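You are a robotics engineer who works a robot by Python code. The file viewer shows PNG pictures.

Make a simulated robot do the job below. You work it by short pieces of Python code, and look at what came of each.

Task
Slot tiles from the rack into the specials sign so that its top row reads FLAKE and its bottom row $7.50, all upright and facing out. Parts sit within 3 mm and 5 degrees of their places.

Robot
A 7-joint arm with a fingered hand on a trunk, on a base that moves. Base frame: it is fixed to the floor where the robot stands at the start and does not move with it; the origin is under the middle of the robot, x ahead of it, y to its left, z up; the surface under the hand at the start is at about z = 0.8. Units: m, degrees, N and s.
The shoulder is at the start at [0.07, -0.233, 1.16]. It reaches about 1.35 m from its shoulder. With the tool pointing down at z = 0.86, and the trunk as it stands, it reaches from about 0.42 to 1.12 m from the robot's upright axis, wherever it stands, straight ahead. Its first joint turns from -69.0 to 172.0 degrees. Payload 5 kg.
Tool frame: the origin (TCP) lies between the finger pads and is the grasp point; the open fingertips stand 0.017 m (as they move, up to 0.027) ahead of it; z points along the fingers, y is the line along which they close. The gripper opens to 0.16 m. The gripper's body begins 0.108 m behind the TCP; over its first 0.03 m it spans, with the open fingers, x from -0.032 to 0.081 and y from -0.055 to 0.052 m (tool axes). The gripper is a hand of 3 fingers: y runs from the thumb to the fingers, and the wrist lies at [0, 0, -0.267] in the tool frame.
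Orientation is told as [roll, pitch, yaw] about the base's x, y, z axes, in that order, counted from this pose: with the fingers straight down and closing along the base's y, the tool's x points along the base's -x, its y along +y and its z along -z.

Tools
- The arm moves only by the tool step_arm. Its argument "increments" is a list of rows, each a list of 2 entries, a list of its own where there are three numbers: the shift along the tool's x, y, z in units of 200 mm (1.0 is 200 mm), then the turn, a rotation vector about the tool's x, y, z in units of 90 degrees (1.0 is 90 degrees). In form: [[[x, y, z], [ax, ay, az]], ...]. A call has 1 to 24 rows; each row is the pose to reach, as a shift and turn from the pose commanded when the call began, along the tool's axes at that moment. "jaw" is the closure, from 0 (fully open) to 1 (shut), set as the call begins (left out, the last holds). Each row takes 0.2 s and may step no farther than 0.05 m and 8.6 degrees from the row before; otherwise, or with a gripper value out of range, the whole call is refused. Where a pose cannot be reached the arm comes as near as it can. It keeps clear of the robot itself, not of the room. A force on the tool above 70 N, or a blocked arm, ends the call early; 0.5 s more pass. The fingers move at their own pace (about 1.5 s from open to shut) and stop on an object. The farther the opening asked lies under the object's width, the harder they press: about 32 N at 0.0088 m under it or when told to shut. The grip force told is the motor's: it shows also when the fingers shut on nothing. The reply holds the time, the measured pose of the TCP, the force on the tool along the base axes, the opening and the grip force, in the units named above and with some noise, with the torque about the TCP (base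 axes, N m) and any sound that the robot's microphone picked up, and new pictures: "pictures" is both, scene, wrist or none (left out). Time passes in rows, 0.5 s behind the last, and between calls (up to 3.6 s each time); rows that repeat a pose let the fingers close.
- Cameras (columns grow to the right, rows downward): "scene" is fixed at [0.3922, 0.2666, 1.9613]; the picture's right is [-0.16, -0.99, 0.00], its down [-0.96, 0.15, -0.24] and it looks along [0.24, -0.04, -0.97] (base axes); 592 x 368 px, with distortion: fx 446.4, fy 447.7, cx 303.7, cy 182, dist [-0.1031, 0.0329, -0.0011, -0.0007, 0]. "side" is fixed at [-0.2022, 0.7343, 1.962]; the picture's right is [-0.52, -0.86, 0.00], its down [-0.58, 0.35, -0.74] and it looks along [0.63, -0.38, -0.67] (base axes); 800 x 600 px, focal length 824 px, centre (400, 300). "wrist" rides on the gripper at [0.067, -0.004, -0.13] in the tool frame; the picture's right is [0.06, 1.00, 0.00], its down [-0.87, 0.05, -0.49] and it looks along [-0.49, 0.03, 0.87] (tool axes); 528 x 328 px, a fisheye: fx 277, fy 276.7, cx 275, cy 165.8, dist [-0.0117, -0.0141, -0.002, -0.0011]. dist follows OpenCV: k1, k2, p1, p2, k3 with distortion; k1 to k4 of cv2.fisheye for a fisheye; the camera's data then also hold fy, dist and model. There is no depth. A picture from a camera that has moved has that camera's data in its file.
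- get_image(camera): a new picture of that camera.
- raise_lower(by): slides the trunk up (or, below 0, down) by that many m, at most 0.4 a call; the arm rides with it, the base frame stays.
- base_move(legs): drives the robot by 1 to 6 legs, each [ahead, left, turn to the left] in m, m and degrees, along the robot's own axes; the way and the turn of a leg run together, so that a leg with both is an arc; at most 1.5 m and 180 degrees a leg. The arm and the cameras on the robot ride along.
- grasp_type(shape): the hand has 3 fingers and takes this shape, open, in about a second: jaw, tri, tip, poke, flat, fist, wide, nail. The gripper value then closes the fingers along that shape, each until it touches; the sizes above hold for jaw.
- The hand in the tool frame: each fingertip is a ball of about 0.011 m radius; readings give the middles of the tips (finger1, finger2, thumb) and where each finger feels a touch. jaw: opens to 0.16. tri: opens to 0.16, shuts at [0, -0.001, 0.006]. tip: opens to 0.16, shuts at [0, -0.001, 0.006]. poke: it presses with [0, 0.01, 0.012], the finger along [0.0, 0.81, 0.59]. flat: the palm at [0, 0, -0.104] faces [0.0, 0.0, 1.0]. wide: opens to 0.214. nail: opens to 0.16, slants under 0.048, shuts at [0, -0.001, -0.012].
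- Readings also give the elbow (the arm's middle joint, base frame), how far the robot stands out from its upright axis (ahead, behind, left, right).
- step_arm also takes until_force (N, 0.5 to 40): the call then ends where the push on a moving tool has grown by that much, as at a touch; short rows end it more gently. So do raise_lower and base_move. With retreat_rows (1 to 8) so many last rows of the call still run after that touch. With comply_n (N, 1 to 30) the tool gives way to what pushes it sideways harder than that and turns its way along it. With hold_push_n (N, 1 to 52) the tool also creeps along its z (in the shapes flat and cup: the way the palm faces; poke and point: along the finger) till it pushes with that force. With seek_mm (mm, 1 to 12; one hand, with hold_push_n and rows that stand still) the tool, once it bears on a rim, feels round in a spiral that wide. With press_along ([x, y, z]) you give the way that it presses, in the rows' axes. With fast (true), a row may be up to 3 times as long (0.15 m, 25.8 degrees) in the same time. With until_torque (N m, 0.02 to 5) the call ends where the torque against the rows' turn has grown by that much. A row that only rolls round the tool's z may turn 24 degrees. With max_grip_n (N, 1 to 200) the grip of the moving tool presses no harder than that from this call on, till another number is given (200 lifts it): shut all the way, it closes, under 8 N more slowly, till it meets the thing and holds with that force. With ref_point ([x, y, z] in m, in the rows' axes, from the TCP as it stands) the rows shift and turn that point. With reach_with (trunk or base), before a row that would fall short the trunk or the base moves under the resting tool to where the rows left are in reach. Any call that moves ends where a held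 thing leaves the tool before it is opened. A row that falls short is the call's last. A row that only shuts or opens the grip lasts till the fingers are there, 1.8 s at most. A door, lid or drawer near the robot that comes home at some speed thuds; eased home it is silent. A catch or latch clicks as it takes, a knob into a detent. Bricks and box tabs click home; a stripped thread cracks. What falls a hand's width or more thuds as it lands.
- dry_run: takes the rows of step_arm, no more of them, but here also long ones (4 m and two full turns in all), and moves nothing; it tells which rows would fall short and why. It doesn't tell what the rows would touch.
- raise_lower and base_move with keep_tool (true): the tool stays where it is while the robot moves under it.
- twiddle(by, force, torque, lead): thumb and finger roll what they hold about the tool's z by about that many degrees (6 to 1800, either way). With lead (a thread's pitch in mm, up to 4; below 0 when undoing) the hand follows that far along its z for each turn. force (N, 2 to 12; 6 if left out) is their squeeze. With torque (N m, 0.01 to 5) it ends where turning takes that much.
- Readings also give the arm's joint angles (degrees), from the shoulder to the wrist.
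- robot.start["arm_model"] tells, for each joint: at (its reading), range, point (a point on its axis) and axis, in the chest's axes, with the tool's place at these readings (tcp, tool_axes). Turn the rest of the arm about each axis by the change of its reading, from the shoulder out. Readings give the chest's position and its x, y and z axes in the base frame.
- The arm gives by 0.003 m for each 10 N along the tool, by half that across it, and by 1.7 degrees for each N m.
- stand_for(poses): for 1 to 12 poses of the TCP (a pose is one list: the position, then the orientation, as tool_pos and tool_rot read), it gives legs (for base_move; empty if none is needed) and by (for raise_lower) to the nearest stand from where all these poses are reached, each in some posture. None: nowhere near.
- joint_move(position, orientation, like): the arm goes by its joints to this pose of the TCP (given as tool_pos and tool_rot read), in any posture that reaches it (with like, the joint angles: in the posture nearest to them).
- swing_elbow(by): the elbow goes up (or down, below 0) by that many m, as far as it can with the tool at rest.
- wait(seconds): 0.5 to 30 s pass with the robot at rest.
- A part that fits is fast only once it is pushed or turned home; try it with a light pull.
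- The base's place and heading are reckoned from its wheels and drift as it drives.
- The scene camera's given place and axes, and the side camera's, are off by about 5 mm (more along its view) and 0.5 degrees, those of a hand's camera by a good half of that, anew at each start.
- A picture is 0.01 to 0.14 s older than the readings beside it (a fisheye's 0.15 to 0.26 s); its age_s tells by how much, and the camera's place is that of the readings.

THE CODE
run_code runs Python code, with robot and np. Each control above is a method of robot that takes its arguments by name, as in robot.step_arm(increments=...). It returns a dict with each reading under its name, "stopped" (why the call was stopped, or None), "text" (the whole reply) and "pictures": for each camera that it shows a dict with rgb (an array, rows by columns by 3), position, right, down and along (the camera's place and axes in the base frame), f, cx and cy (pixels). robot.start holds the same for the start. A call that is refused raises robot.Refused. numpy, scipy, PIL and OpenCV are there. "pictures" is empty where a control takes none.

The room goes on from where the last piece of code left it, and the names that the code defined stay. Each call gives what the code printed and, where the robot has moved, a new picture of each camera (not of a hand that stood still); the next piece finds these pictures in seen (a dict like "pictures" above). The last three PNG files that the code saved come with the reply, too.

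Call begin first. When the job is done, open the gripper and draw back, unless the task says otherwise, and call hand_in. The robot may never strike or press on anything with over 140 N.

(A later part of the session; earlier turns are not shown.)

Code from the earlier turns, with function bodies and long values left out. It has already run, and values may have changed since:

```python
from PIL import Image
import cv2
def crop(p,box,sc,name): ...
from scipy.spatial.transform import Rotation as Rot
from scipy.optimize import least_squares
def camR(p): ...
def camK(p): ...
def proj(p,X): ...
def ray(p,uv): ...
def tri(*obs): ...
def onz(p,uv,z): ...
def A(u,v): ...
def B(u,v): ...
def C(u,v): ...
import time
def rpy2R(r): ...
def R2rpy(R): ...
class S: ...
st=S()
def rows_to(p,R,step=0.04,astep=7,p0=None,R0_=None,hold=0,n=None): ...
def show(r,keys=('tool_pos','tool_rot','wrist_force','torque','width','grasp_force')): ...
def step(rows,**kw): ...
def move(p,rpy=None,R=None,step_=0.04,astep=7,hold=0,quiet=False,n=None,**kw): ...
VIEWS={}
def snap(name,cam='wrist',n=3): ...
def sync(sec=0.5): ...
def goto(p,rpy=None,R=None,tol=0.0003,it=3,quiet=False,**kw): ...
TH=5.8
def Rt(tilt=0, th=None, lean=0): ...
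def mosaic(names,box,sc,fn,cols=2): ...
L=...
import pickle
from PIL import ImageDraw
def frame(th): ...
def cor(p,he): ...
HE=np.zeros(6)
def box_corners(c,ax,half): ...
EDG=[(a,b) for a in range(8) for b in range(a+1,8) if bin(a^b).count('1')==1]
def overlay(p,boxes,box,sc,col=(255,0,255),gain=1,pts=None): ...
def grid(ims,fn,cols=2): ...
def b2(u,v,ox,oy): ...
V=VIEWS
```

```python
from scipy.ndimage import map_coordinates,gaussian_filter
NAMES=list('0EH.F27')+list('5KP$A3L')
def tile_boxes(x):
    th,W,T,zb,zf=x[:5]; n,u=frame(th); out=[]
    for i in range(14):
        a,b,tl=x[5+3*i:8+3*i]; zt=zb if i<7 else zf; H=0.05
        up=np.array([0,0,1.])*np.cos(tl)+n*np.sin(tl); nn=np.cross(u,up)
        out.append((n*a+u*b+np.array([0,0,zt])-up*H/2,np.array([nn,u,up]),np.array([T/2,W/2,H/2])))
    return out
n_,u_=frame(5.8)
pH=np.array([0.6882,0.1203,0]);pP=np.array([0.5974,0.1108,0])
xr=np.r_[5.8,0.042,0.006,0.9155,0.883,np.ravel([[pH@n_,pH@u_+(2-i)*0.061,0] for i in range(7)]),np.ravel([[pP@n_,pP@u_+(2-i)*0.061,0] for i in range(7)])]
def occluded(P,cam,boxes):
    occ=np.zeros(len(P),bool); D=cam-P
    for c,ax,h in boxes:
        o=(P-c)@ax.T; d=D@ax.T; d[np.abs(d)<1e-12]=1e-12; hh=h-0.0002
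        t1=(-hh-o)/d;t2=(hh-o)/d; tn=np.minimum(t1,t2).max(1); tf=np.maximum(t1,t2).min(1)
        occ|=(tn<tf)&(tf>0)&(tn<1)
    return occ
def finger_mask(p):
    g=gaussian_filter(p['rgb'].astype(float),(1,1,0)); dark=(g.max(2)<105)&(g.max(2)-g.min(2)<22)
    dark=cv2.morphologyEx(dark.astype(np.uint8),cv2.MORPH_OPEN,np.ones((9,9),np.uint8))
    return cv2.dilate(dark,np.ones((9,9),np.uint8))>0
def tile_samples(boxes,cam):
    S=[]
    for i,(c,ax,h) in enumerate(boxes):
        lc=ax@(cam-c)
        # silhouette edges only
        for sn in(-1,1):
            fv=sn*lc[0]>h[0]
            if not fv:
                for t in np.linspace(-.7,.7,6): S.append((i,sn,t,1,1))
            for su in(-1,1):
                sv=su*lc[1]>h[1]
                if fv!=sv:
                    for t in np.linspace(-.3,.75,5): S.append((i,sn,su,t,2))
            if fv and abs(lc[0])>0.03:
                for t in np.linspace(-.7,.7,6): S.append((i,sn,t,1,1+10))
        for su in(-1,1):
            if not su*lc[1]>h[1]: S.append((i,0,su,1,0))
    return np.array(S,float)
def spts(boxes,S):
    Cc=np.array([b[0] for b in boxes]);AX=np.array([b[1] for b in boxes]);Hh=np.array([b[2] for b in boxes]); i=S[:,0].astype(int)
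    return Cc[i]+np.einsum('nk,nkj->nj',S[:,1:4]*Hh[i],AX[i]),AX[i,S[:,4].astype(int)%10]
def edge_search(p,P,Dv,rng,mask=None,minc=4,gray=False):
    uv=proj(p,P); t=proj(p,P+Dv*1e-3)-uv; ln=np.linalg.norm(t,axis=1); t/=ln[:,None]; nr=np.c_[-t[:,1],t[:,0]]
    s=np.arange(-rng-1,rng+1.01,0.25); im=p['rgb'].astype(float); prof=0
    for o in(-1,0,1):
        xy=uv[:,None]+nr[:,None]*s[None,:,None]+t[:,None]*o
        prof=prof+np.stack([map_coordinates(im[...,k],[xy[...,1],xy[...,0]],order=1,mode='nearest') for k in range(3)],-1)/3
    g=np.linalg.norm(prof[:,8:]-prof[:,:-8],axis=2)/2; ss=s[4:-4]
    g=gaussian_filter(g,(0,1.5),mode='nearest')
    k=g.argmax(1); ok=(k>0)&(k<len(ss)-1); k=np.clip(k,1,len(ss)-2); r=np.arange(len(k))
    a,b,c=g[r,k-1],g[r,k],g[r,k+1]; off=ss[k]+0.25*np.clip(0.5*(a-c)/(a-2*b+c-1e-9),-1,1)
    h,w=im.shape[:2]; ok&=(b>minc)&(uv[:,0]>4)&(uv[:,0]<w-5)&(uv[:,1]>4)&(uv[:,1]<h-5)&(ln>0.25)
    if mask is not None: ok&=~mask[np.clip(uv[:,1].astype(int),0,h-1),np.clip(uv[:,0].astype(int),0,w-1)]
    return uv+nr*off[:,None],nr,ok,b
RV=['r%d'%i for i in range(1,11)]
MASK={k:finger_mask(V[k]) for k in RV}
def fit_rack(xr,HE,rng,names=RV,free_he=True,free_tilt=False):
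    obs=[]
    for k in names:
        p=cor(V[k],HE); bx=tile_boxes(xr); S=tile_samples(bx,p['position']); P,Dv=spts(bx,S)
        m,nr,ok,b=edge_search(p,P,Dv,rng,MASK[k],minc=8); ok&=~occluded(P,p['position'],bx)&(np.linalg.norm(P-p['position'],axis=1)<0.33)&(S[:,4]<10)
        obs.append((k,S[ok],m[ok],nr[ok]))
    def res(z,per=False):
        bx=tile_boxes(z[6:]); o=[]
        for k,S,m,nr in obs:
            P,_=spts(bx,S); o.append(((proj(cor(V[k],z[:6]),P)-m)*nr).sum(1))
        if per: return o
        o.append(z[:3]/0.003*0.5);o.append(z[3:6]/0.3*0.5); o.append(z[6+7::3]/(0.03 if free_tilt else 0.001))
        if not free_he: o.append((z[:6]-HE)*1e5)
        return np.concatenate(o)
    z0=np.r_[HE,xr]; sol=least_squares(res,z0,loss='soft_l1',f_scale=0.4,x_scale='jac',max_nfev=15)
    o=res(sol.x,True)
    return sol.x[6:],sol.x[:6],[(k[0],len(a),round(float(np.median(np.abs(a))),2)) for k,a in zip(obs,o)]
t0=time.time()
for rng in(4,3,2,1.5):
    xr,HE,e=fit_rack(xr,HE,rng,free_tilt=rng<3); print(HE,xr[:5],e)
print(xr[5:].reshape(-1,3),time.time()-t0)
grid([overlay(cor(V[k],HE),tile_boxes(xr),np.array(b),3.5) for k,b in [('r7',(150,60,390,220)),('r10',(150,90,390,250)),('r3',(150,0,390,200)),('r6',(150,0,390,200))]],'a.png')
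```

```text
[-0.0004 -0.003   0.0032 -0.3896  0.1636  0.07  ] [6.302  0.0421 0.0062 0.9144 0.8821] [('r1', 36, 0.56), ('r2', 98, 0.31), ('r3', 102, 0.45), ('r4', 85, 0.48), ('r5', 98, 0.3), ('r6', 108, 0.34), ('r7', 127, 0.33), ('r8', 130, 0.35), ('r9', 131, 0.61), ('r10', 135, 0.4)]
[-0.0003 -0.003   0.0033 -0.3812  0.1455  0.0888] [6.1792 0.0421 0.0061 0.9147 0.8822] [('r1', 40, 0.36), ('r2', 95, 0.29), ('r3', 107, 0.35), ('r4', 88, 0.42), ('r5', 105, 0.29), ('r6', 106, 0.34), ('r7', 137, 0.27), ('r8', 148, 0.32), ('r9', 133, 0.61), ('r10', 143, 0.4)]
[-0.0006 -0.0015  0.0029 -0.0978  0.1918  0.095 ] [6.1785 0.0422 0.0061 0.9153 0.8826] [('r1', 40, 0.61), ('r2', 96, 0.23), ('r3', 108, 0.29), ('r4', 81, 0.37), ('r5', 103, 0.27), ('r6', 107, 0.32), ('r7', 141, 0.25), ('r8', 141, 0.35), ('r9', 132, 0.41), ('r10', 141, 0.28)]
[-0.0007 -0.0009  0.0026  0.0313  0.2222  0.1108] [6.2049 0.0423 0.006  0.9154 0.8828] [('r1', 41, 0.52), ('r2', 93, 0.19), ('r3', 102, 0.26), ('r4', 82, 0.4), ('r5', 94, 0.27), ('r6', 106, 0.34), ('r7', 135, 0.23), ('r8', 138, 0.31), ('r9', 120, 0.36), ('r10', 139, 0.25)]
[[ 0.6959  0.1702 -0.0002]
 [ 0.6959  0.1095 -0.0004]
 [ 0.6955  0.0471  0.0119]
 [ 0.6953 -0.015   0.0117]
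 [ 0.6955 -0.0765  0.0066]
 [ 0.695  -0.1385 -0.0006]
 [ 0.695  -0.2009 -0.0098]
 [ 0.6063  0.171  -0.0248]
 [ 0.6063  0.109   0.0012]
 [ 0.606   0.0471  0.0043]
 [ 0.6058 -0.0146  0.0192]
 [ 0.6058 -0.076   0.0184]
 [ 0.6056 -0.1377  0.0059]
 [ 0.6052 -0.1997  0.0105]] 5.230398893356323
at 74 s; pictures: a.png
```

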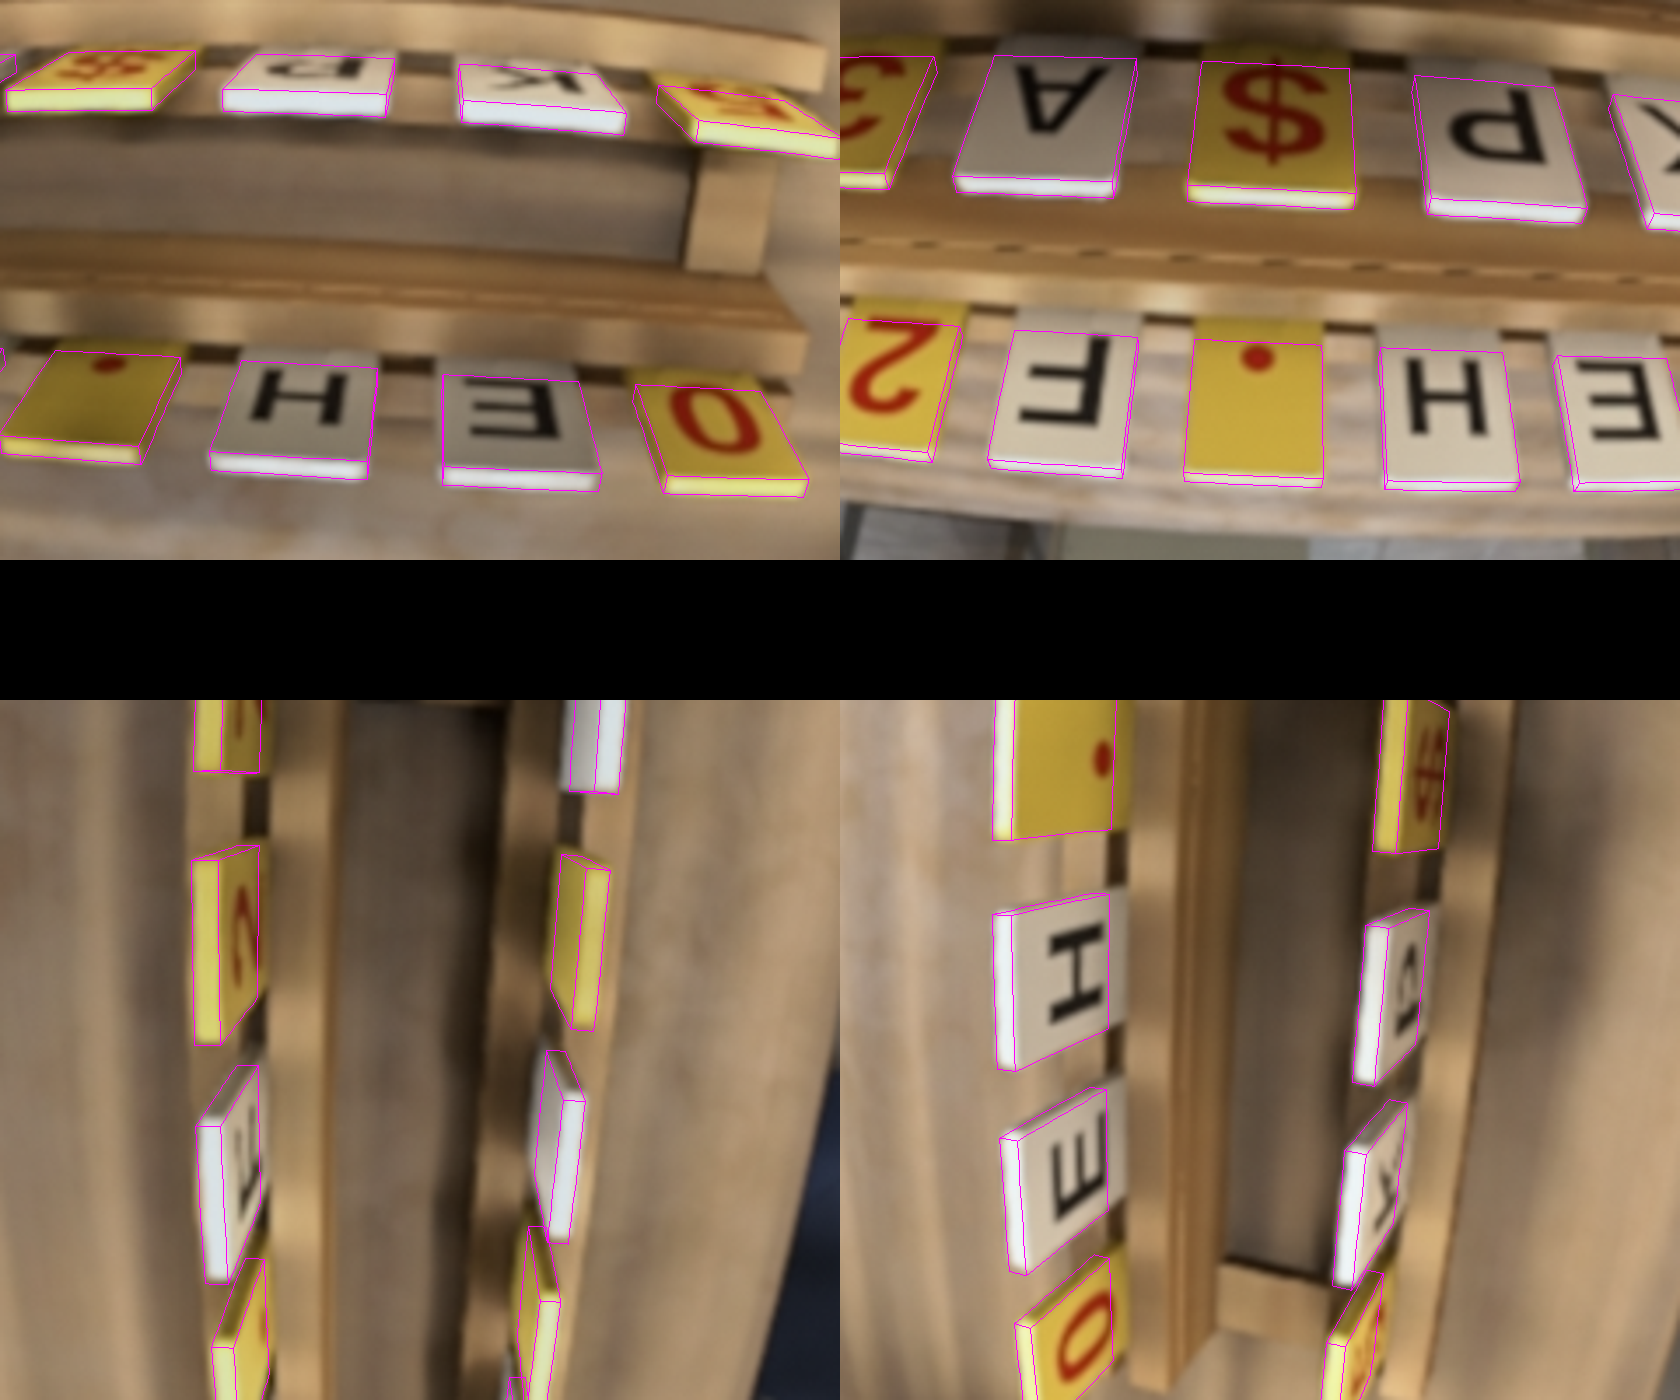

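```python
def s2c(u,v): return (100+u/4.5-.5,v/4.5-.5)
def mc(u,v,ox,oy): return (100+(u-ox)/2-.5,(v-oy)/2-.5)
W_={k:cor(V[k],HE) for k in V if k[0] in 'st' and k!='t1s'}
def uvz(X,th=6.05):
    n,u=frame(th); return np.array([X@n,X@u,X[2]])
for nm,o in {'up4':[('s2',s2c(308,765)),('t2',mc(313,117,0,0)),('t6',mc(287,1168,0,1040)),('t7',mc(822,1175,700,1040))],
 'lo4':[('s2',s2c(388,410)),('t2',mc(400,107,0,0)),('t6',mc(423,1156,0,1040)),('t7',mc(1014,1154,700,1040))],
 'up1':[('s2',s2c(1125,803)),('t3',mc(1014,160,700,0)),('t4',mc(292,576,0,520))],
 'lo1':[('s2',s2c(1087,442)),('t3',mc(1097,144,700,0)),('t4',mc(432,583,0,520))]}.items():
    X,e=tri(*[(W_[k],uv) for k,uv in o]); print(nm,X,uvz(X),e)
```

```text
up4 [0.6705 0.4363 0.9374] [0.7128 0.3632 0.9374] [array([-0.9, -0.7]), array([-0.7, -0.3]), array([-0.4,  0.8]), array([0.6, 0.7])]
lo4 [0.6163 0.4299 0.861 ] [0.6582 0.3625 0.861 ] [array([-0.5, -0.3]), array([-0.7, -0.3]), array([0.5, 0.9]), array([ 0.1, -0.1])]
up1 [0.65   0.6013 0.9427] [0.7098 0.5294 0.9427] [array([-0.8,  0.3]), array([-0.1,  0.6]), array([0.5, 0. ])]
lo1 [0.5972 0.5958 0.8678] [0.6567 0.5296 0.8678] [array([-0.8,  0.4]), array([0.2, 0.3]), array([0.2, 0.4])]
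at 74 s; pictures: none, as the robot has not moved
```

```python
# xs: th, pitch, n_up,u_up(mid of row),z_up, n_lo,u_lo,z_lo, ws, D, wf, tf   (n = middle of pocket depth)
def sign_boxes(xs,Hp=0.034):
    th,pit,nu,uu,zu,nl,ul,zl,ws,D,wf,tf=xs[:12]; n,u=frame(th); ax=np.array([n,u,[0,0,1.]]); out=[]
    for (a,b,z) in((nu,uu,zu),(nl,ul,zl)):
        for i in range(6):
            bb=b+(2.5-i)*pit
            out.append((np.array([a,bb,z-Hp/2])@ax,ax,np.array([D/2,ws/2,Hp/2])))
            f0,f1=bb-wf/2,bb+wf/2
            out.append((np.array([a-D/2-tf/2,(f0+f1)/2,z-Hp/2])@ax,ax,np.array([tf/2,(f1-f0)/2,Hp/2])))
    return out
def mkxs(th,U,Lo):
    a=uvz(U,th);b=uvz(Lo,th); return np.r_[th,0.0553,a,b,0.010,0.008,0.016,0.002]
xs=mkxs(6.7,np.array([0.6603,0.5188,0.940]),np.array([0.6067,0.5128,0.864]))
grid([overlay(W_[k],sign_boxes(xs),np.array(b),4,gain=1.4) for k,b in [('s2',(120,60,410,200))]],'a.png',1)
grid([overlay(W_[k],sign_boxes(xs),np.array(b),4,gain=1.4) for k,b in [('t2',(220,0,340,230)),('t3',(220,0,340,230)),('t6',(220,0,340,230))]],'b.png',3)
grid([overlay(W_[k],sign_boxes(xs),np.array(b),4,gain=1.4) for k,b in [('t5',(220,0,340,200)),('t7',(150,0,290,200)),('t8',(150,0,290,200))]],'c.png',3)
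```

```text
at 74 s; pictures: a.png, b.png, c.png
```

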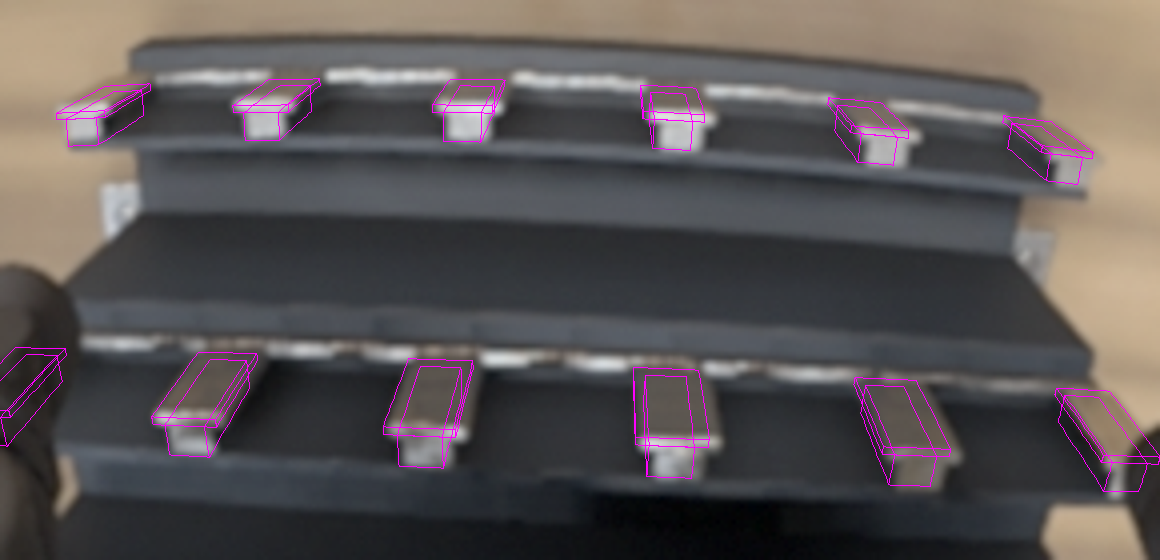

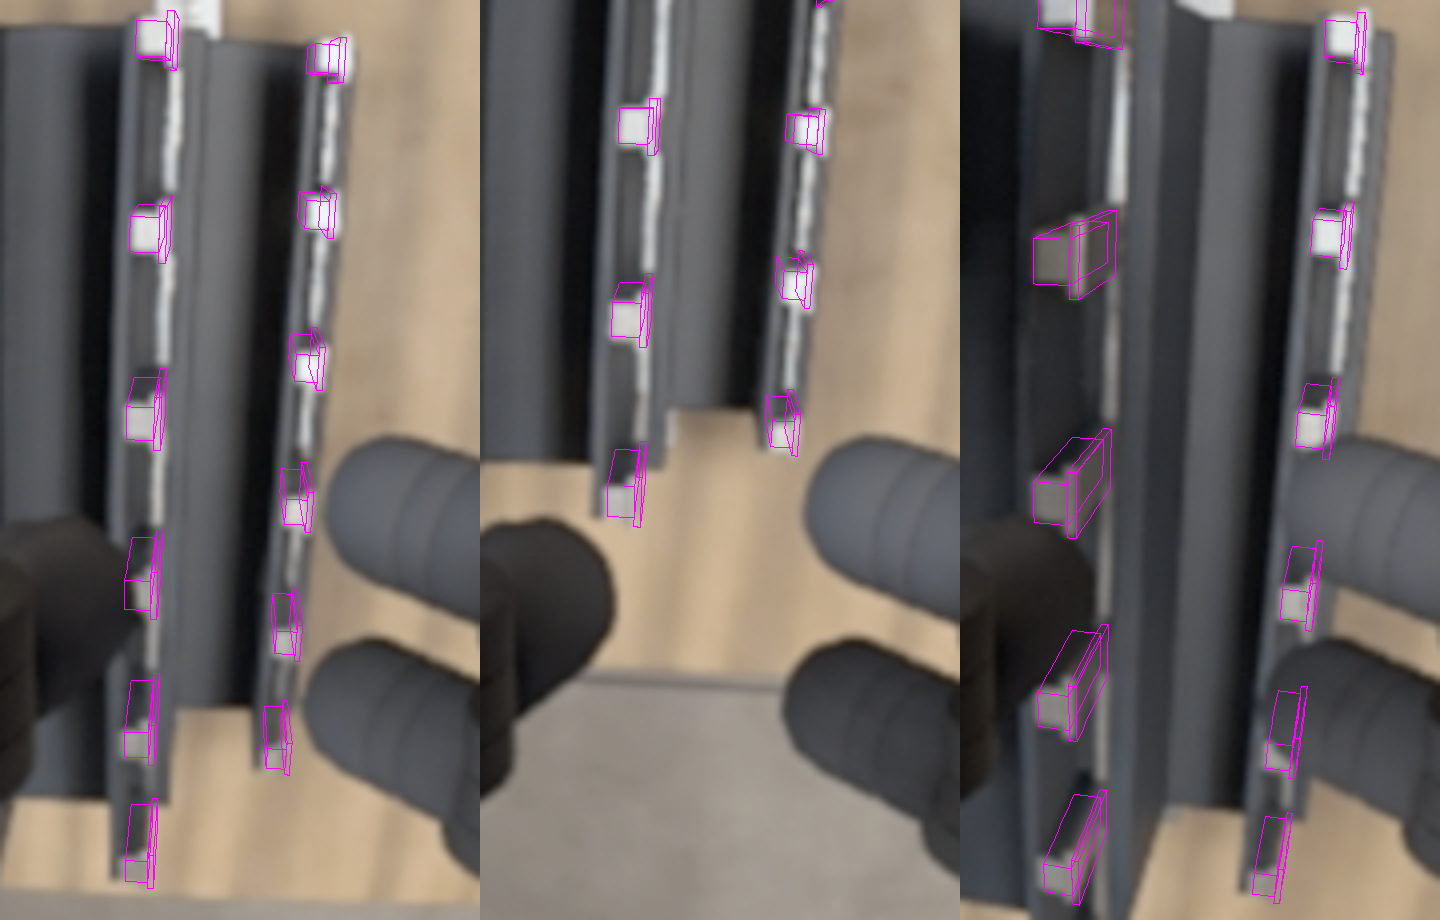

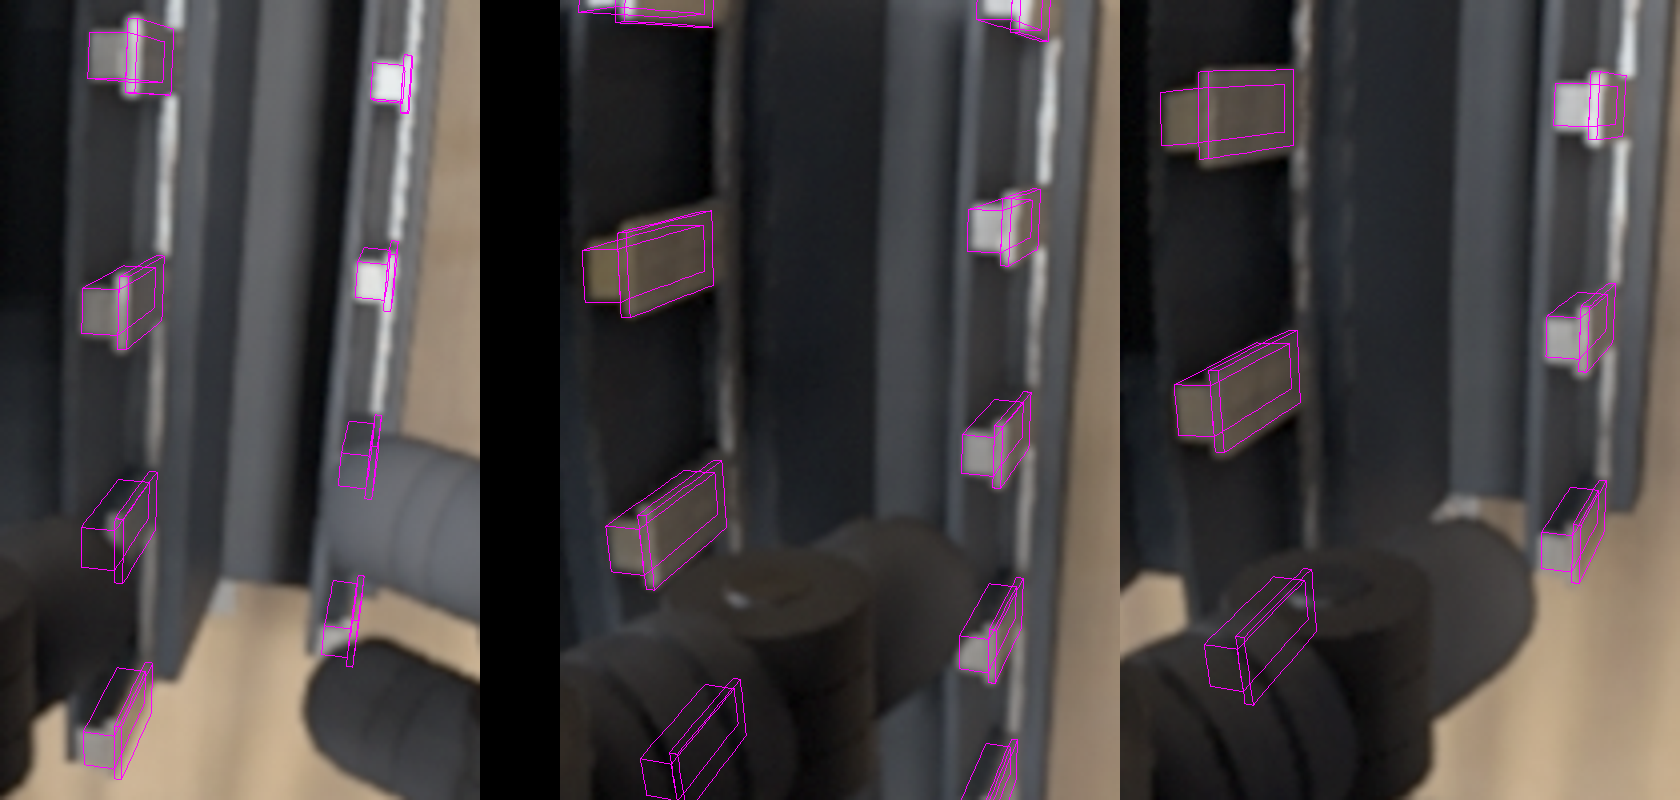

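```python
SV=['s1','s2','t1','t2','t3','t4','t5','t6','t7','t8']
FM_open=MASK['r3']; FM_085=finger_mask(V['r1'])
# keep only finger pixels, using polygons round the fingers
def polymask(polys):
    m=np.zeros((328,528),np.uint8)
    for q in polys: cv2.fillPoly(m,[np.array(q,np.int32)],1)
    return m>0
FM_085=polymask([[(75,328),(88,170),(172,135),(235,124),(260,140),(258,175),(232,205),(170,230),(185,328)],[(296,105),(395,110),(465,155),(505,328),(365,328),(365,255),(290,195)]])
FM_open=polymask([[(65,328),(62,185),(90,135),(130,120),(145,140),(140,210),(180,328)],[(408,120),(440,115),(500,170),(505,328),(375,328),(398,170)]])
def sign_samples(boxes,cam):
    S=[]
    for i,(c,ax,h) in enumerate(boxes):
        lc=ax@(cam-c)
        if i%2==0:
            for t in(-.3,.3): S.append((i,1,t,1,1))
            if (i//2)%6 not in (0,5):
                for su in(-1,1): S.append((i,.3,su,1,0))
        else:
            if lc[0]<-0.04 and (i//2)%6 not in (0,5):
                for su in(-1,1):
                    for t in(-.3,.1,.5): S.append((i,-1 if su*lc[1]<h[1] else -1,su,t,2))
            if -0.012<lc[0] or lc[0]<-0.05:
                for t in(-.4,.4): S.append((i,-1,t,1,1))
    return np.array(S,float)
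def fit_all(xr,xs,HE,rng,SV=SV,RV=RV):
    obs=[]
    for k in RV:
        p=cor(V[k],HE); bx=tile_boxes(xr); S=tile_samples(bx,p['position']); P,Dv=spts(bx,S)
        m,nr,ok,b=edge_search(p,P,Dv,1.5,MASK[k],minc=8); ok&=~occluded(P,p['position'],bx)&(np.linalg.norm(P-p['position'],axis=1)<0.33)&(S[:,4]<10)
        obs.append((k,0,S[ok],m[ok],nr[ok]))
    for k in SV:
        p=cor(V[k],HE); bx=sign_boxes(xs); S=sign_samples(bx,p['position']); P,Dv=spts(bx,S)
        m,nr,ok,b=edge_search(p,P,Dv,rng,FM_open if V[k]['tips'][0][1]>0.05 else FM_085,minc=6); ok&=(np.linalg.norm(P-p['position'],axis=1)<0.36)
        obs.append((k,1,S[ok],m[ok],nr[ok]))
    nx=len(xr)
    def res(z,per=False):
        bx=[tile_boxes(z[6:6+nx]),sign_boxes(z[6+nx:])]; o=[]
        for k,w,S,m,nr in obs:
            P,_=spts(bx[w],S); o.append(((proj(cor(V[k],z[:6]),P)-m)*nr).sum(1))
        if per: return o
        o.append(z[:3]/0.003*0.5);o.append(z[3:6]/0.3*0.5); o.append(z[6+7:6+nx:3]/0.01); o.append([(z[-1]-0.002)/0.0002])
        return np.concatenate(o)
    sol=least_squares(res,np.r_[HE,xr,xs],loss='soft_l1',f_scale=0.4,x_scale='jac',max_nfev=15)
    o=res(sol.x,True)
    return sol.x[6:6+nx],sol.x[6+nx:],sol.x[:6],[(k[0],len(a),round(float(np.median(np.abs(a))),2)) for k,a in zip(obs,o)]
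for rng in(2.5,2,1.5,1.5):
    xr,xs,HE,e=fit_all(xr,xs,HE,rng); print(HE,xr[:5],xs)
print(e); print(xr[5:].reshape(-1,3))
# fingertip check
def tipcirc(p,HE):
    q=cor(p,HE); pts=[]
    for t in p['tips']:
        c=p['tp']+p['tR']@np.array(t); d=c-q['position']; d/=np.linalg.norm(d); a=np.cross(d,[0,0,1.]);a/=np.linalg.norm(a);b=np.cross(d,a)
        for an in np.linspace(0,2*np.pi,24,endpoint=False): pts.append(c+0.011*(a*np.cos(an)+b*np.sin(an)))
    return proj(q,pts)
grid([overlay(cor(V[k],HE),[],np.array((190,90,370,220)),5,gain=1.5,pts=tipcirc(V[k],HE)) for k in('r1','t4')],'a.png')
```

```text
[-0.0008 -0.0008  0.0028  0.0394  0.1944  0.0197] [6.314  0.0424 0.006  0.9155 0.8828] [6.2811 0.0557 0.7139 0.4438 0.9378 0.6593 0.4438 0.862  0.011  0.0084 0.0178 0.002 ]
[-0.0009 -0.0007  0.003   0.042   0.2021  0.0084] [6.3239 0.0425 0.006  0.9155 0.8827] [6.2647 0.0558 0.714  0.4443 0.9374 0.6593 0.4441 0.8619 0.0111 0.0084 0.0184 0.002 ]
[-0.0009 -0.0007  0.0031  0.0298  0.1913  0.016 ] [6.3203 0.0426 0.006  0.9155 0.8827] [6.2555 0.0558 0.714  0.4444 0.9373 0.6592 0.4443 0.862  0.0111 0.0085 0.0185 0.002 ]
[-0.0009 -0.0007  0.0032  0.0265  0.183   0.0181] [6.3346 0.0426 0.006  0.9154 0.8827] [6.2534 0.0558 0.714  0.4445 0.9373 0.6592 0.4444 0.8621 0.0111 0.0085 0.0185 0.002 ]
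[('r1', 37, 0.91), ('r2', 90, 0.23), ('r3', 94, 0.19), ('r4', 81, 0.39), ('r5', 105, 0.18), ('r6', 102, 0.36), ('r7', 130, 0.31), ('r8', 136, 0.39), ('r9', 124, 0.33), ('r10', 138, 0.25), ('s1', 1, 1.04), ('s2', 83, 0.4), ('t1', 17, 0.22), ('t2', 10, 0.2), ('t3', 14, 0.51), ('t4', 19, 0.46), ('t5', 34, 0.25), ('t6', 40, 0.28), ('t7', 60, 0.26), ('t8', 31, 0.25)]
[[ 0.6965  0.1684  0.0005]
 [ 0.6964  0.1076  0.0012]
 [ 0.6958  0.0453  0.0032]
 [ 0.6956 -0.017   0.0013]
 [ 0.6955 -0.0783  0.0018]
 [ 0.6951 -0.1405  0.0009]
 [ 0.6949 -0.2021 -0.0009]
 [ 0.6072  0.1696 -0.0088]
 [ 0.607   0.1072 -0.0009]
 [ 0.6065  0.0456 -0.0006]
 [ 0.6062 -0.0162  0.008 ]
 [ 0.606  -0.0777  0.0059]
 [ 0.6058 -0.1392  0.0027]
 [ 0.6053 -0.2015  0.0026]]
at 74 s; pictures: a.png
```

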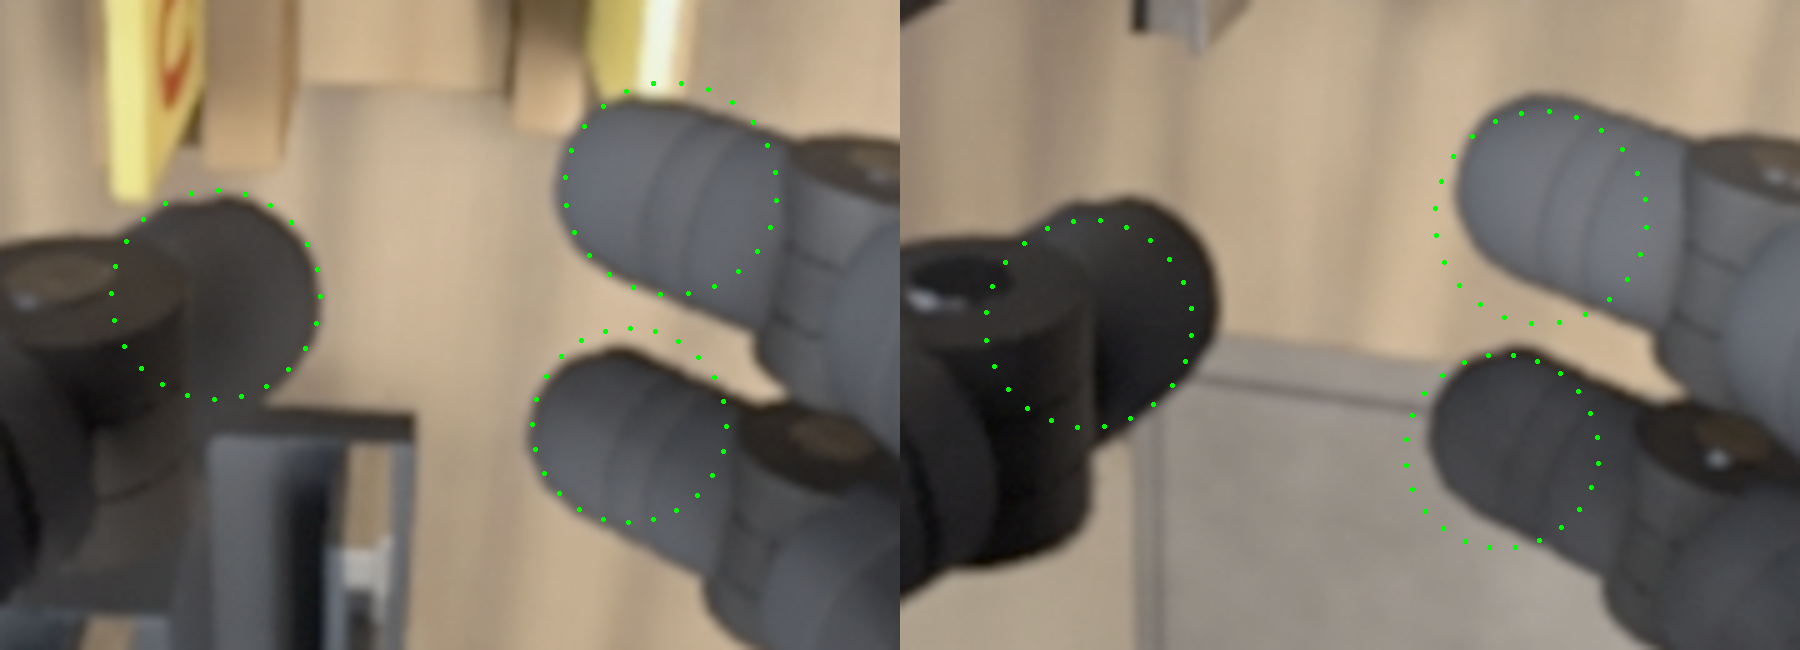

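```python
for k in SV+RV:
    p=V[k]; print(k,p['tR'].T@(p['position']-p['tp']),p['tR'].T@p['along'],np.ptp([a[0] for a in p['all']],axis=0),p['tips'][2], p['tp']-p['cp'])
```

```text
s1 [ 0.0659 -0.0028 -0.1309] [-0.4912  0.0298  0.8706] [0. 0. 0.] [0.0005, -0.0922, 0.0054] [-0.0004  0.0015  0.0012]
s2 [ 0.0651 -0.0032 -0.1301] [-0.4895  0.031   0.8715] [0. 0. 0.] [0.0005, -0.0922, 0.0054] [-0.002   0.0043  0.0007]
t1 [ 0.0668 -0.004  -0.1284] [-0.4918  0.0289  0.8702] [0. 0. 0.] [0.0, -0.024, 0.0038] [0. 0. 0.]
t2 [ 0.0659 -0.0049 -0.1289] [-0.4913  0.0328  0.8703] [0. 0. 0.] [0.0, -0.024, 0.0038] [0. 0. 0.]
t3 [ 0.0662 -0.0034 -0.1292] [-0.4899  0.0315  0.8712] [0. 0. 0.] [0.0, -0.024, 0.0038] [0. 0. 0.]
t4 [ 0.0678 -0.0028 -0.1286] [-0.4883  0.0321  0.872 ] [0. 0. 0.] [0.0, -0.024, 0.0038] [0.     0.     0.0001]
t5 [ 0.0659 -0.0037 -0.1294] [-0.4887  0.0288  0.8719] [0. 0. 0.] [0.0, -0.024, 0.0038] [0. 0. 0.]
t6 [ 0.0663 -0.0052 -0.1278] [-0.4895  0.0307  0.8714] [0. 0. 0.] [0.0, -0.024, 0.0038] [ 0.      0.     -0.0001]
t7 [ 0.0667 -0.0049 -0.1288] [-0.4901  0.0296  0.8711] [0. 0. 0.] [0.0, -0.024, 0.0038] [0. 0. 0.]
t8 [ 0.0668 -0.0039 -0.1283] [-0.4901  0.0309  0.8712] [0. 0. 0.] [0.0, -0.024, 0.0038] [0. 0. 0.]
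r1 [ 0.0648 -0.0055 -0.1292] [-0.4899  0.0314  0.8713] [0. 0. 0.] [0.0, -0.024, 0.0038] [0.     0.0001 0.0001]
r2 [ 0.0655 -0.0054 -0.1288] [-0.4912  0.029   0.8705] [0. 0. 0.] [-0.0001, -0.0924, 0.0059] [0.0001 0.0001 0.    ]
r3 [ 0.0661 -0.0041 -0.1287] [-0.4887  0.0314  0.8718] [0. 0. 0.] [-0.0001, -0.0924, 0.0059] [0.0001 0.0002 0.    ]
r4 [ 0.0676 -0.0049 -0.1286] [-0.4913  0.0305  0.8705] [0. 0. 0.] [-0.0001, -0.0924, 0.0059] [0. 0. 0.]
r5 [ 0.0661 -0.005  -0.1306] [-0.4914  0.0325  0.8703] [0. 0. 0.] [-0.0001, -0.0924, 0.0059] [0.0001 0.     0.    ]
r6 [ 0.067 -0.005 -0.129] [-0.4909  0.0326  0.8706] [0. 0. 0.] [-0.0001, -0.0924, 0.0059] [-0.0001 -0.0001  0.    ]
r7 [ 0.0659 -0.0053 -0.1291] [-0.4896  0.031   0.8715] [0. 0. 0.] [-0.0001, -0.0924, 0.0059] [0. 0. 0.]
r8 [ 0.0657 -0.0036 -0.1293] [-0.4909  0.0288  0.8707] [0. 0. 0.] [-0.0001, -0.0924, 0.0059] [0.0001 0.0002 0.    ]
r9 [ 0.0648 -0.0038 -0.1283] [-0.49    0.0294  0.8713] [0. 0. 0.] [-0.0001, -0.0924, 0.0059] [0.0001 0.0001 0.    ]
r10 [ 0.0663 -0.0038 -0.1298] [-0.4911  0.0287  0.8707] [0. 0. 0.] [-0.0001, -0.0924, 0.0059] [0. 0. 0.]
at 74 s; pictures: none, as the robot has not moved
```

```python
Ms=[V[k]['tR'].T@camR(V[k]).T for k in SV+RV]
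MR=Rot.from_matrix(np.array(Ms)).mean().as_matrix(); MP=np.mean([V[k]['tR'].T@(V[k]['position']-V[k]['tp']) for k in SV+RV],0)
print(MP,MR.T)
def toolpose(p):
    Rc=Rot.from_matrix(camR(p).T).as_matrix(); R=Rc@MR.T; return p['position']-R@MP,R
for k in SV+RV: V[k]['tp'],V[k]['tR']=toolpose(V[k])
TH=xs[0]; N,U=frame(TH); Z=np.array([0,0,1.]); AX=np.array([N,U,Z])
def W(n,u,z): return N*n+U*u+Z*z
def NUZ(X): return AX@np.array(X)
def onplane(p,uv,nrm,d):
    r=ray(p,uv); return p['position']+r*(d-nrm@p['position'])/(nrm@r)
W_={k:cor(V[k],HE) for k in SV+RV}
def third(u,v): return (u/3-.5,v/3-.5)
uL=xs[3]+2.5*xs[1]+xs[8]/2; uR=xs[3]-2.5*xs[1]-xs[8]/2
print(uL,uR)
print('front top L',NUZ(onplane(W_['s1'],third(1146,752),U,uL)),'back',NUZ(onplane(W_['s1'],third(1144,770),U,uL)))
X,e=tri((W_['s1'],third(1146,752)),(W_['t8'],(45,247))); print(NUZ(X),e)
def bx(n0,n1,u0,u1,z0,z1): return (W((n0+n1)/2,(u0+u1)/2,(z0+z1)/2),AX,np.array([n1-n0,u1-u0,z1-z0])/2)
def body(nb=0.763,zb=1.055): return [bx(nb,nb+0.01,uR,uL,0.9,zb),bx(0.698,nb,uR,uL,0.825,0.9),bx(0.643,0.698,uR,uL,0.80,0.825)]
grid([overlay(W_[k],body(),np.array(b),2.5,gain=1.6) for k,b in [('s1',(100,0,420,270)),('t1',(50,0,370,270)),('t2',(100,0,420,270)),('r1',(150,58,470,328))]],'a.png',2)
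```

```text
[ 0.0662 -0.0043 -0.1291] [[ 0.0618  0.9981 -0.0002]
 [-0.8694  0.0537 -0.4912]
 [-0.4903  0.0306  0.871 ]]
0.5895465757232085 0.2994284306681645
front top L [0.7679 0.5895 1.0544] back [0.7741 0.5895 1.0583]
[0.7675 0.5907 1.0538] [array([ 0.8, -0.6]), array([-1.2, -1.1])]
at 74 s; pictures: a.png
```

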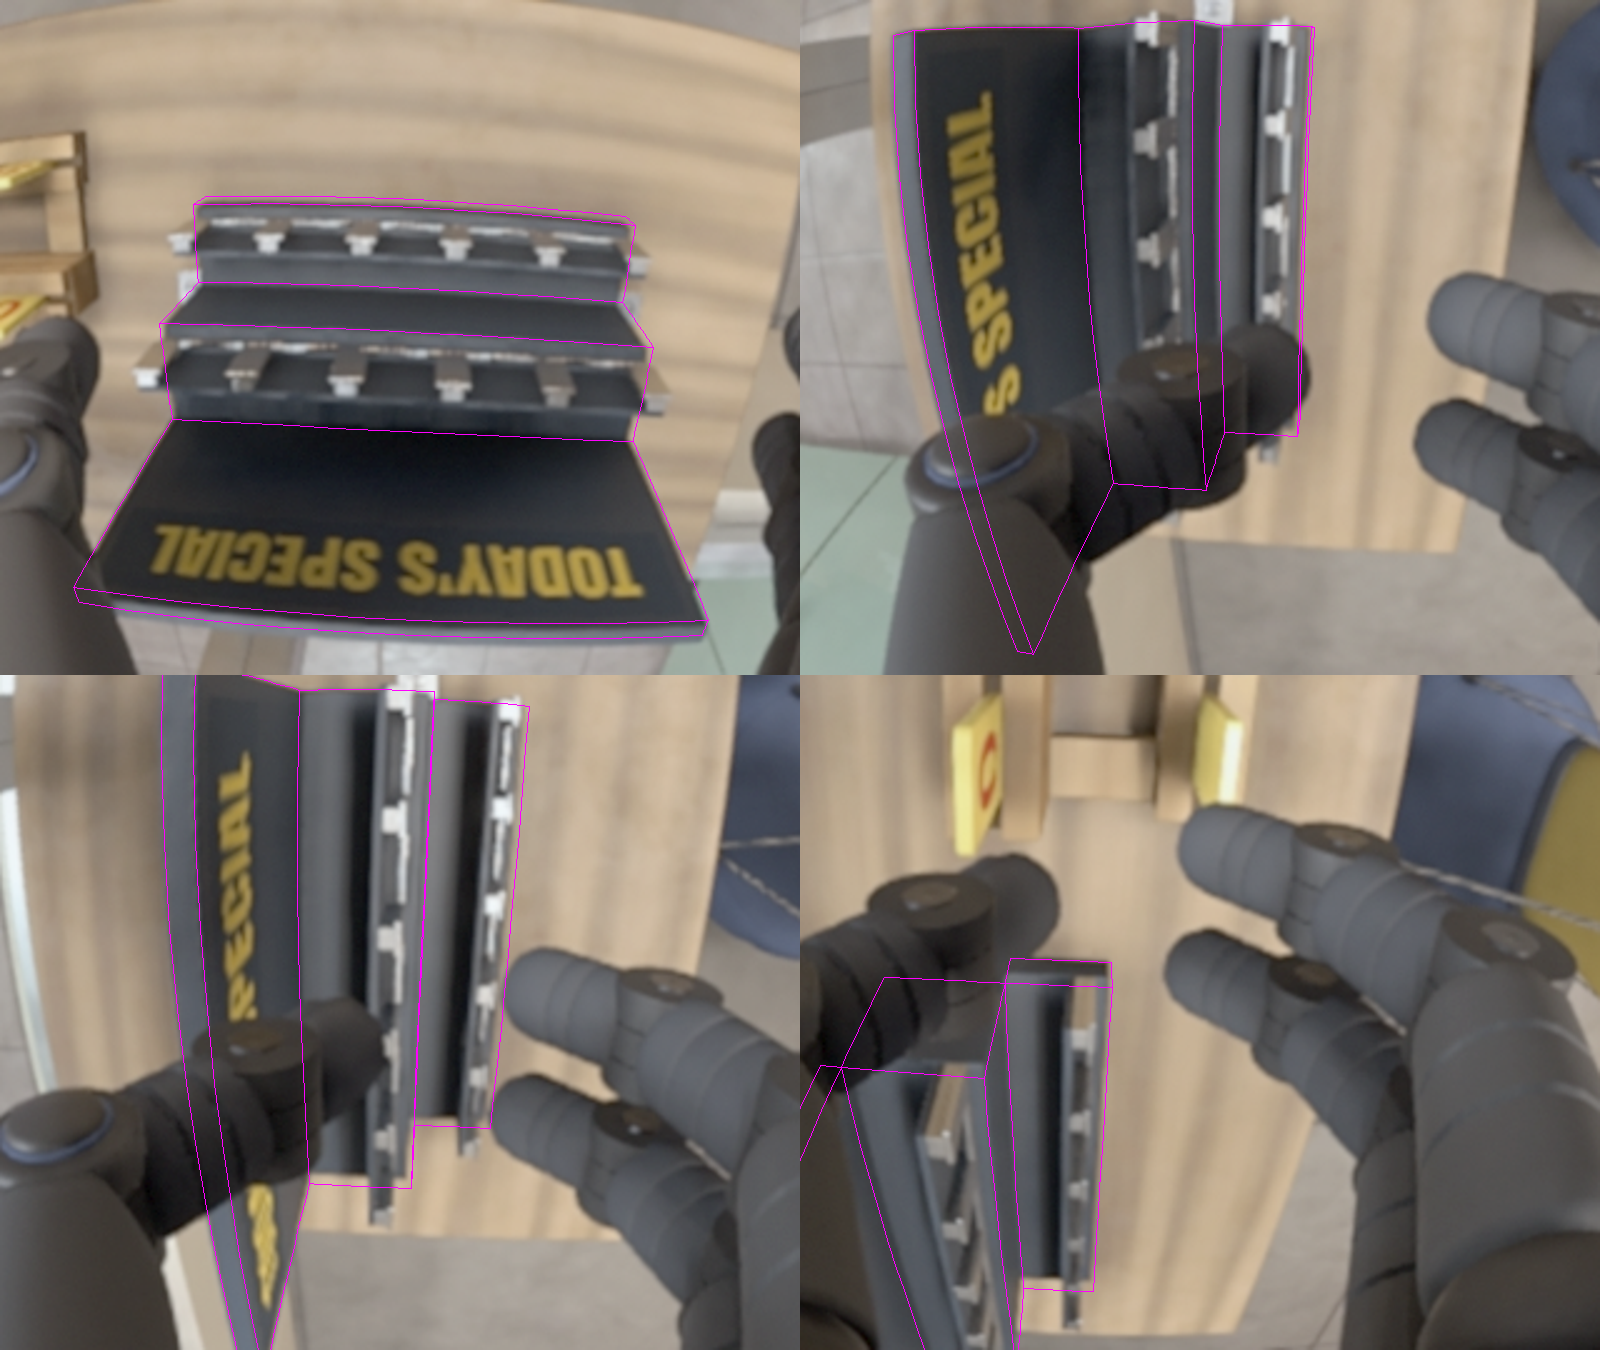

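```python
def meas():
    p=robot.get_image(camera='wrist')['pictures']['wrist']; return toolpose(p)
def snap(name,cam='wrist',n=2,wait=0.5):
    w=robot.wait(seconds=wait); st.last=w
    ps=[robot.get_image(camera=cam)['pictures'][cam] for i in range(n)]
    p=dict(ps[-1]); p['rgb']=np.mean([q['rgb'].astype(float) for q in ps],0).round().astype(np.uint8)
    if cam=='wrist': p['tp'],p['tR']=toolpose(p)
    p['tips']=w['fingertips']; VIEWS[name]=p; return p
def odd(r):
    return [l for l in r['text'].split('\n') if l.split(':')[0] not in('time_s','tool_pos','tool_rot','wrist_force','mean force','torque','width','grasp_force','shape','fingertips','joint angles','elbow','trunk travel left (down, up)','robot x, y, heading','stands out','chest position','chest axes')]
def step(rows,**kw):
    r=robot.step_arm(increments=rows,**kw); st.last=r
    o=odd(r)
    if o and not st.mute: print('  >>',o)
    return r
st.mute=False
def move(p,rpy=None,R=None,step_=0.04,astep=7,hold=0,n=None,**kw):
    if R is None: R=st.R if rpy is None else rpy2R(rpy)
    p=np.array(p,float)
    rows=rows_to(p,R,step_,astep,n=n)
    if len(rows)+hold>24:
        rv=Rot.from_matrix(st.R.T@R).as_rotvec()
        r=move((st.p+p)/2,R=st.R@Rot.from_rotvec(rv/2).as_matrix(),step_=step_,astep=astep,**kw)
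        if r['stopped']: return r
        return move(p,R=R,step_=step_,astep=astep,hold=hold,**kw)
    r=step(rows+[rows[-1]]*hold,**kw)
    if r['stopped']:
        print('  STOPPED',r['stopped']); st.p,st.R=meas()
    else: st.p=p; st.R=R
    return r
def perr(p,R):
    a,b=meas(); return AX@(a-p)*1000,AX@Rot.from_matrix(b@R.T).as_rotvec(degrees=True)
def goto(p,R,tol=0.0003,atol=0.2,it=3,verbose=False,**kw):
    p=np.array(p,float); r=move(p,R=R,**kw)
    if r['stopped']: return r
    for k in('jaw','n','hold'): kw.pop(k,None)
    for i in range(it+1):
        r=robot.wait(seconds=0.5); st.last=r; a,b=meas(); st.p,st.R=a,b
        e=np.linalg.norm(a-p); an=np.degrees(Rot.from_matrix(b.T@R).magnitude())
        if verbose or i==it or (e<tol and an<atol): print('  err',i,np.round(AX@(a-p)*1000,2),np.round(AX@Rot.from_matrix(b@R.T).as_rotvec(degrees=True),2))
        if (e<tol and an<atol) or i==it: break
        if e>0.02: raise Exception('large error %f'%e)
        r=move(p,R=R,**kw)
        if r['stopped']: return r
    return r
st.p,st.R=meas()
goto([0.60,-0.02,1.03],rpy2R([0,0,6]),verbose=True)
def tilepos(ch):
    c,ax,h=tile_boxes(xr)[NAMES.index(ch)]; return c+ax[2]*h[2]
r=goto(tilepos('F')+[0,0,0.05],Rt(0),verbose=True,jaw=0.79)
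print(r['text'])
```

```text
>> ["joints allow a turn about the tool's z of: [120.0, -220.0]"]
  err 0 [0.59 0.28 1.11] [ 0.25 -0.07 -0.07]
  >> ["joints allow a turn about the tool's z of: [120.0, -220.0]"]
  err 1 [-2.42 -0.85  0.98] [-0.15  0.27 -0.04]
  >> ["joints allow a turn about the tool's z of: [120.0, -220.0]"]
  err 2 [ 0.2  -0.13 -1.  ] [-0.3  -0.19  0.14]
  >> ["joints allow a turn about the tool's z of: [120.0, -220.0]"]
  err 3 [-0.95 -1.19 -2.09] [0.21 0.1  0.01]
  >> ["joints allow a turn about the tool's z of: [210.0, -130.0]"]
  err 0 [0.31 0.65 1.05] [ 0.14  0.25 -0.  ]
  >> ["joints allow a turn about the tool's z of: [210.0, -130.0]"]
  err 1 [ 1.09 -0.56 -0.68] [-0.02 -0.28 -0.07]
  >> ["joints allow a turn about the tool's z of: [210.0, -130.0]"]
  err 2 [-1.56  0.1   0.71] [-0.03 -0.21 -0.11]
  >> ["joints allow a turn about the tool's z of: [210.0, -130.0]"]
  err 3 [ 1.21 -0.65 -0.98] [ 0.2   0.38 -0.12]
time_s: 86.3
tool_pos: [0.7014, -0.0008, 0.9653]
tool_rot: [0.3, -0.3, 96.1]
wrist_force: [-0.5, -0.6, -0.8]
mean force: [0.38, -0.19, -0.24]
torque: [0.02, 0.0, -0.02]
width: 0.0335
grasp_force: 0.0
shape: jaw
fingertips: [[0.015, 0.0264, 0.0058], [-0.0151, 0.0272, 0.0055], [-0.0001, -0.0291, 0.005]]
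joint angles: [134.6, 46.6, -135.2, 108.1, -71.7, 24.6, -42.2]
elbow: [0.3568, -0.2483, 1.4263]
trunk travel left (down, up): [-0.55, 0.39]
robot x, y, heading: [-0.0234, 0.3715, 0.3]
stands out: [0.802, 0.28, 0.28, 0.728]
chest position: [-0.0211, 0.3692, 1.1613]
chest axes: [[1.0, 0.0076, -0.002], [-0.0076, 1.0, 0.0023], [0.002, -0.0023, 1.0]]
at 86 s; pictures: scene, wrist, side
```

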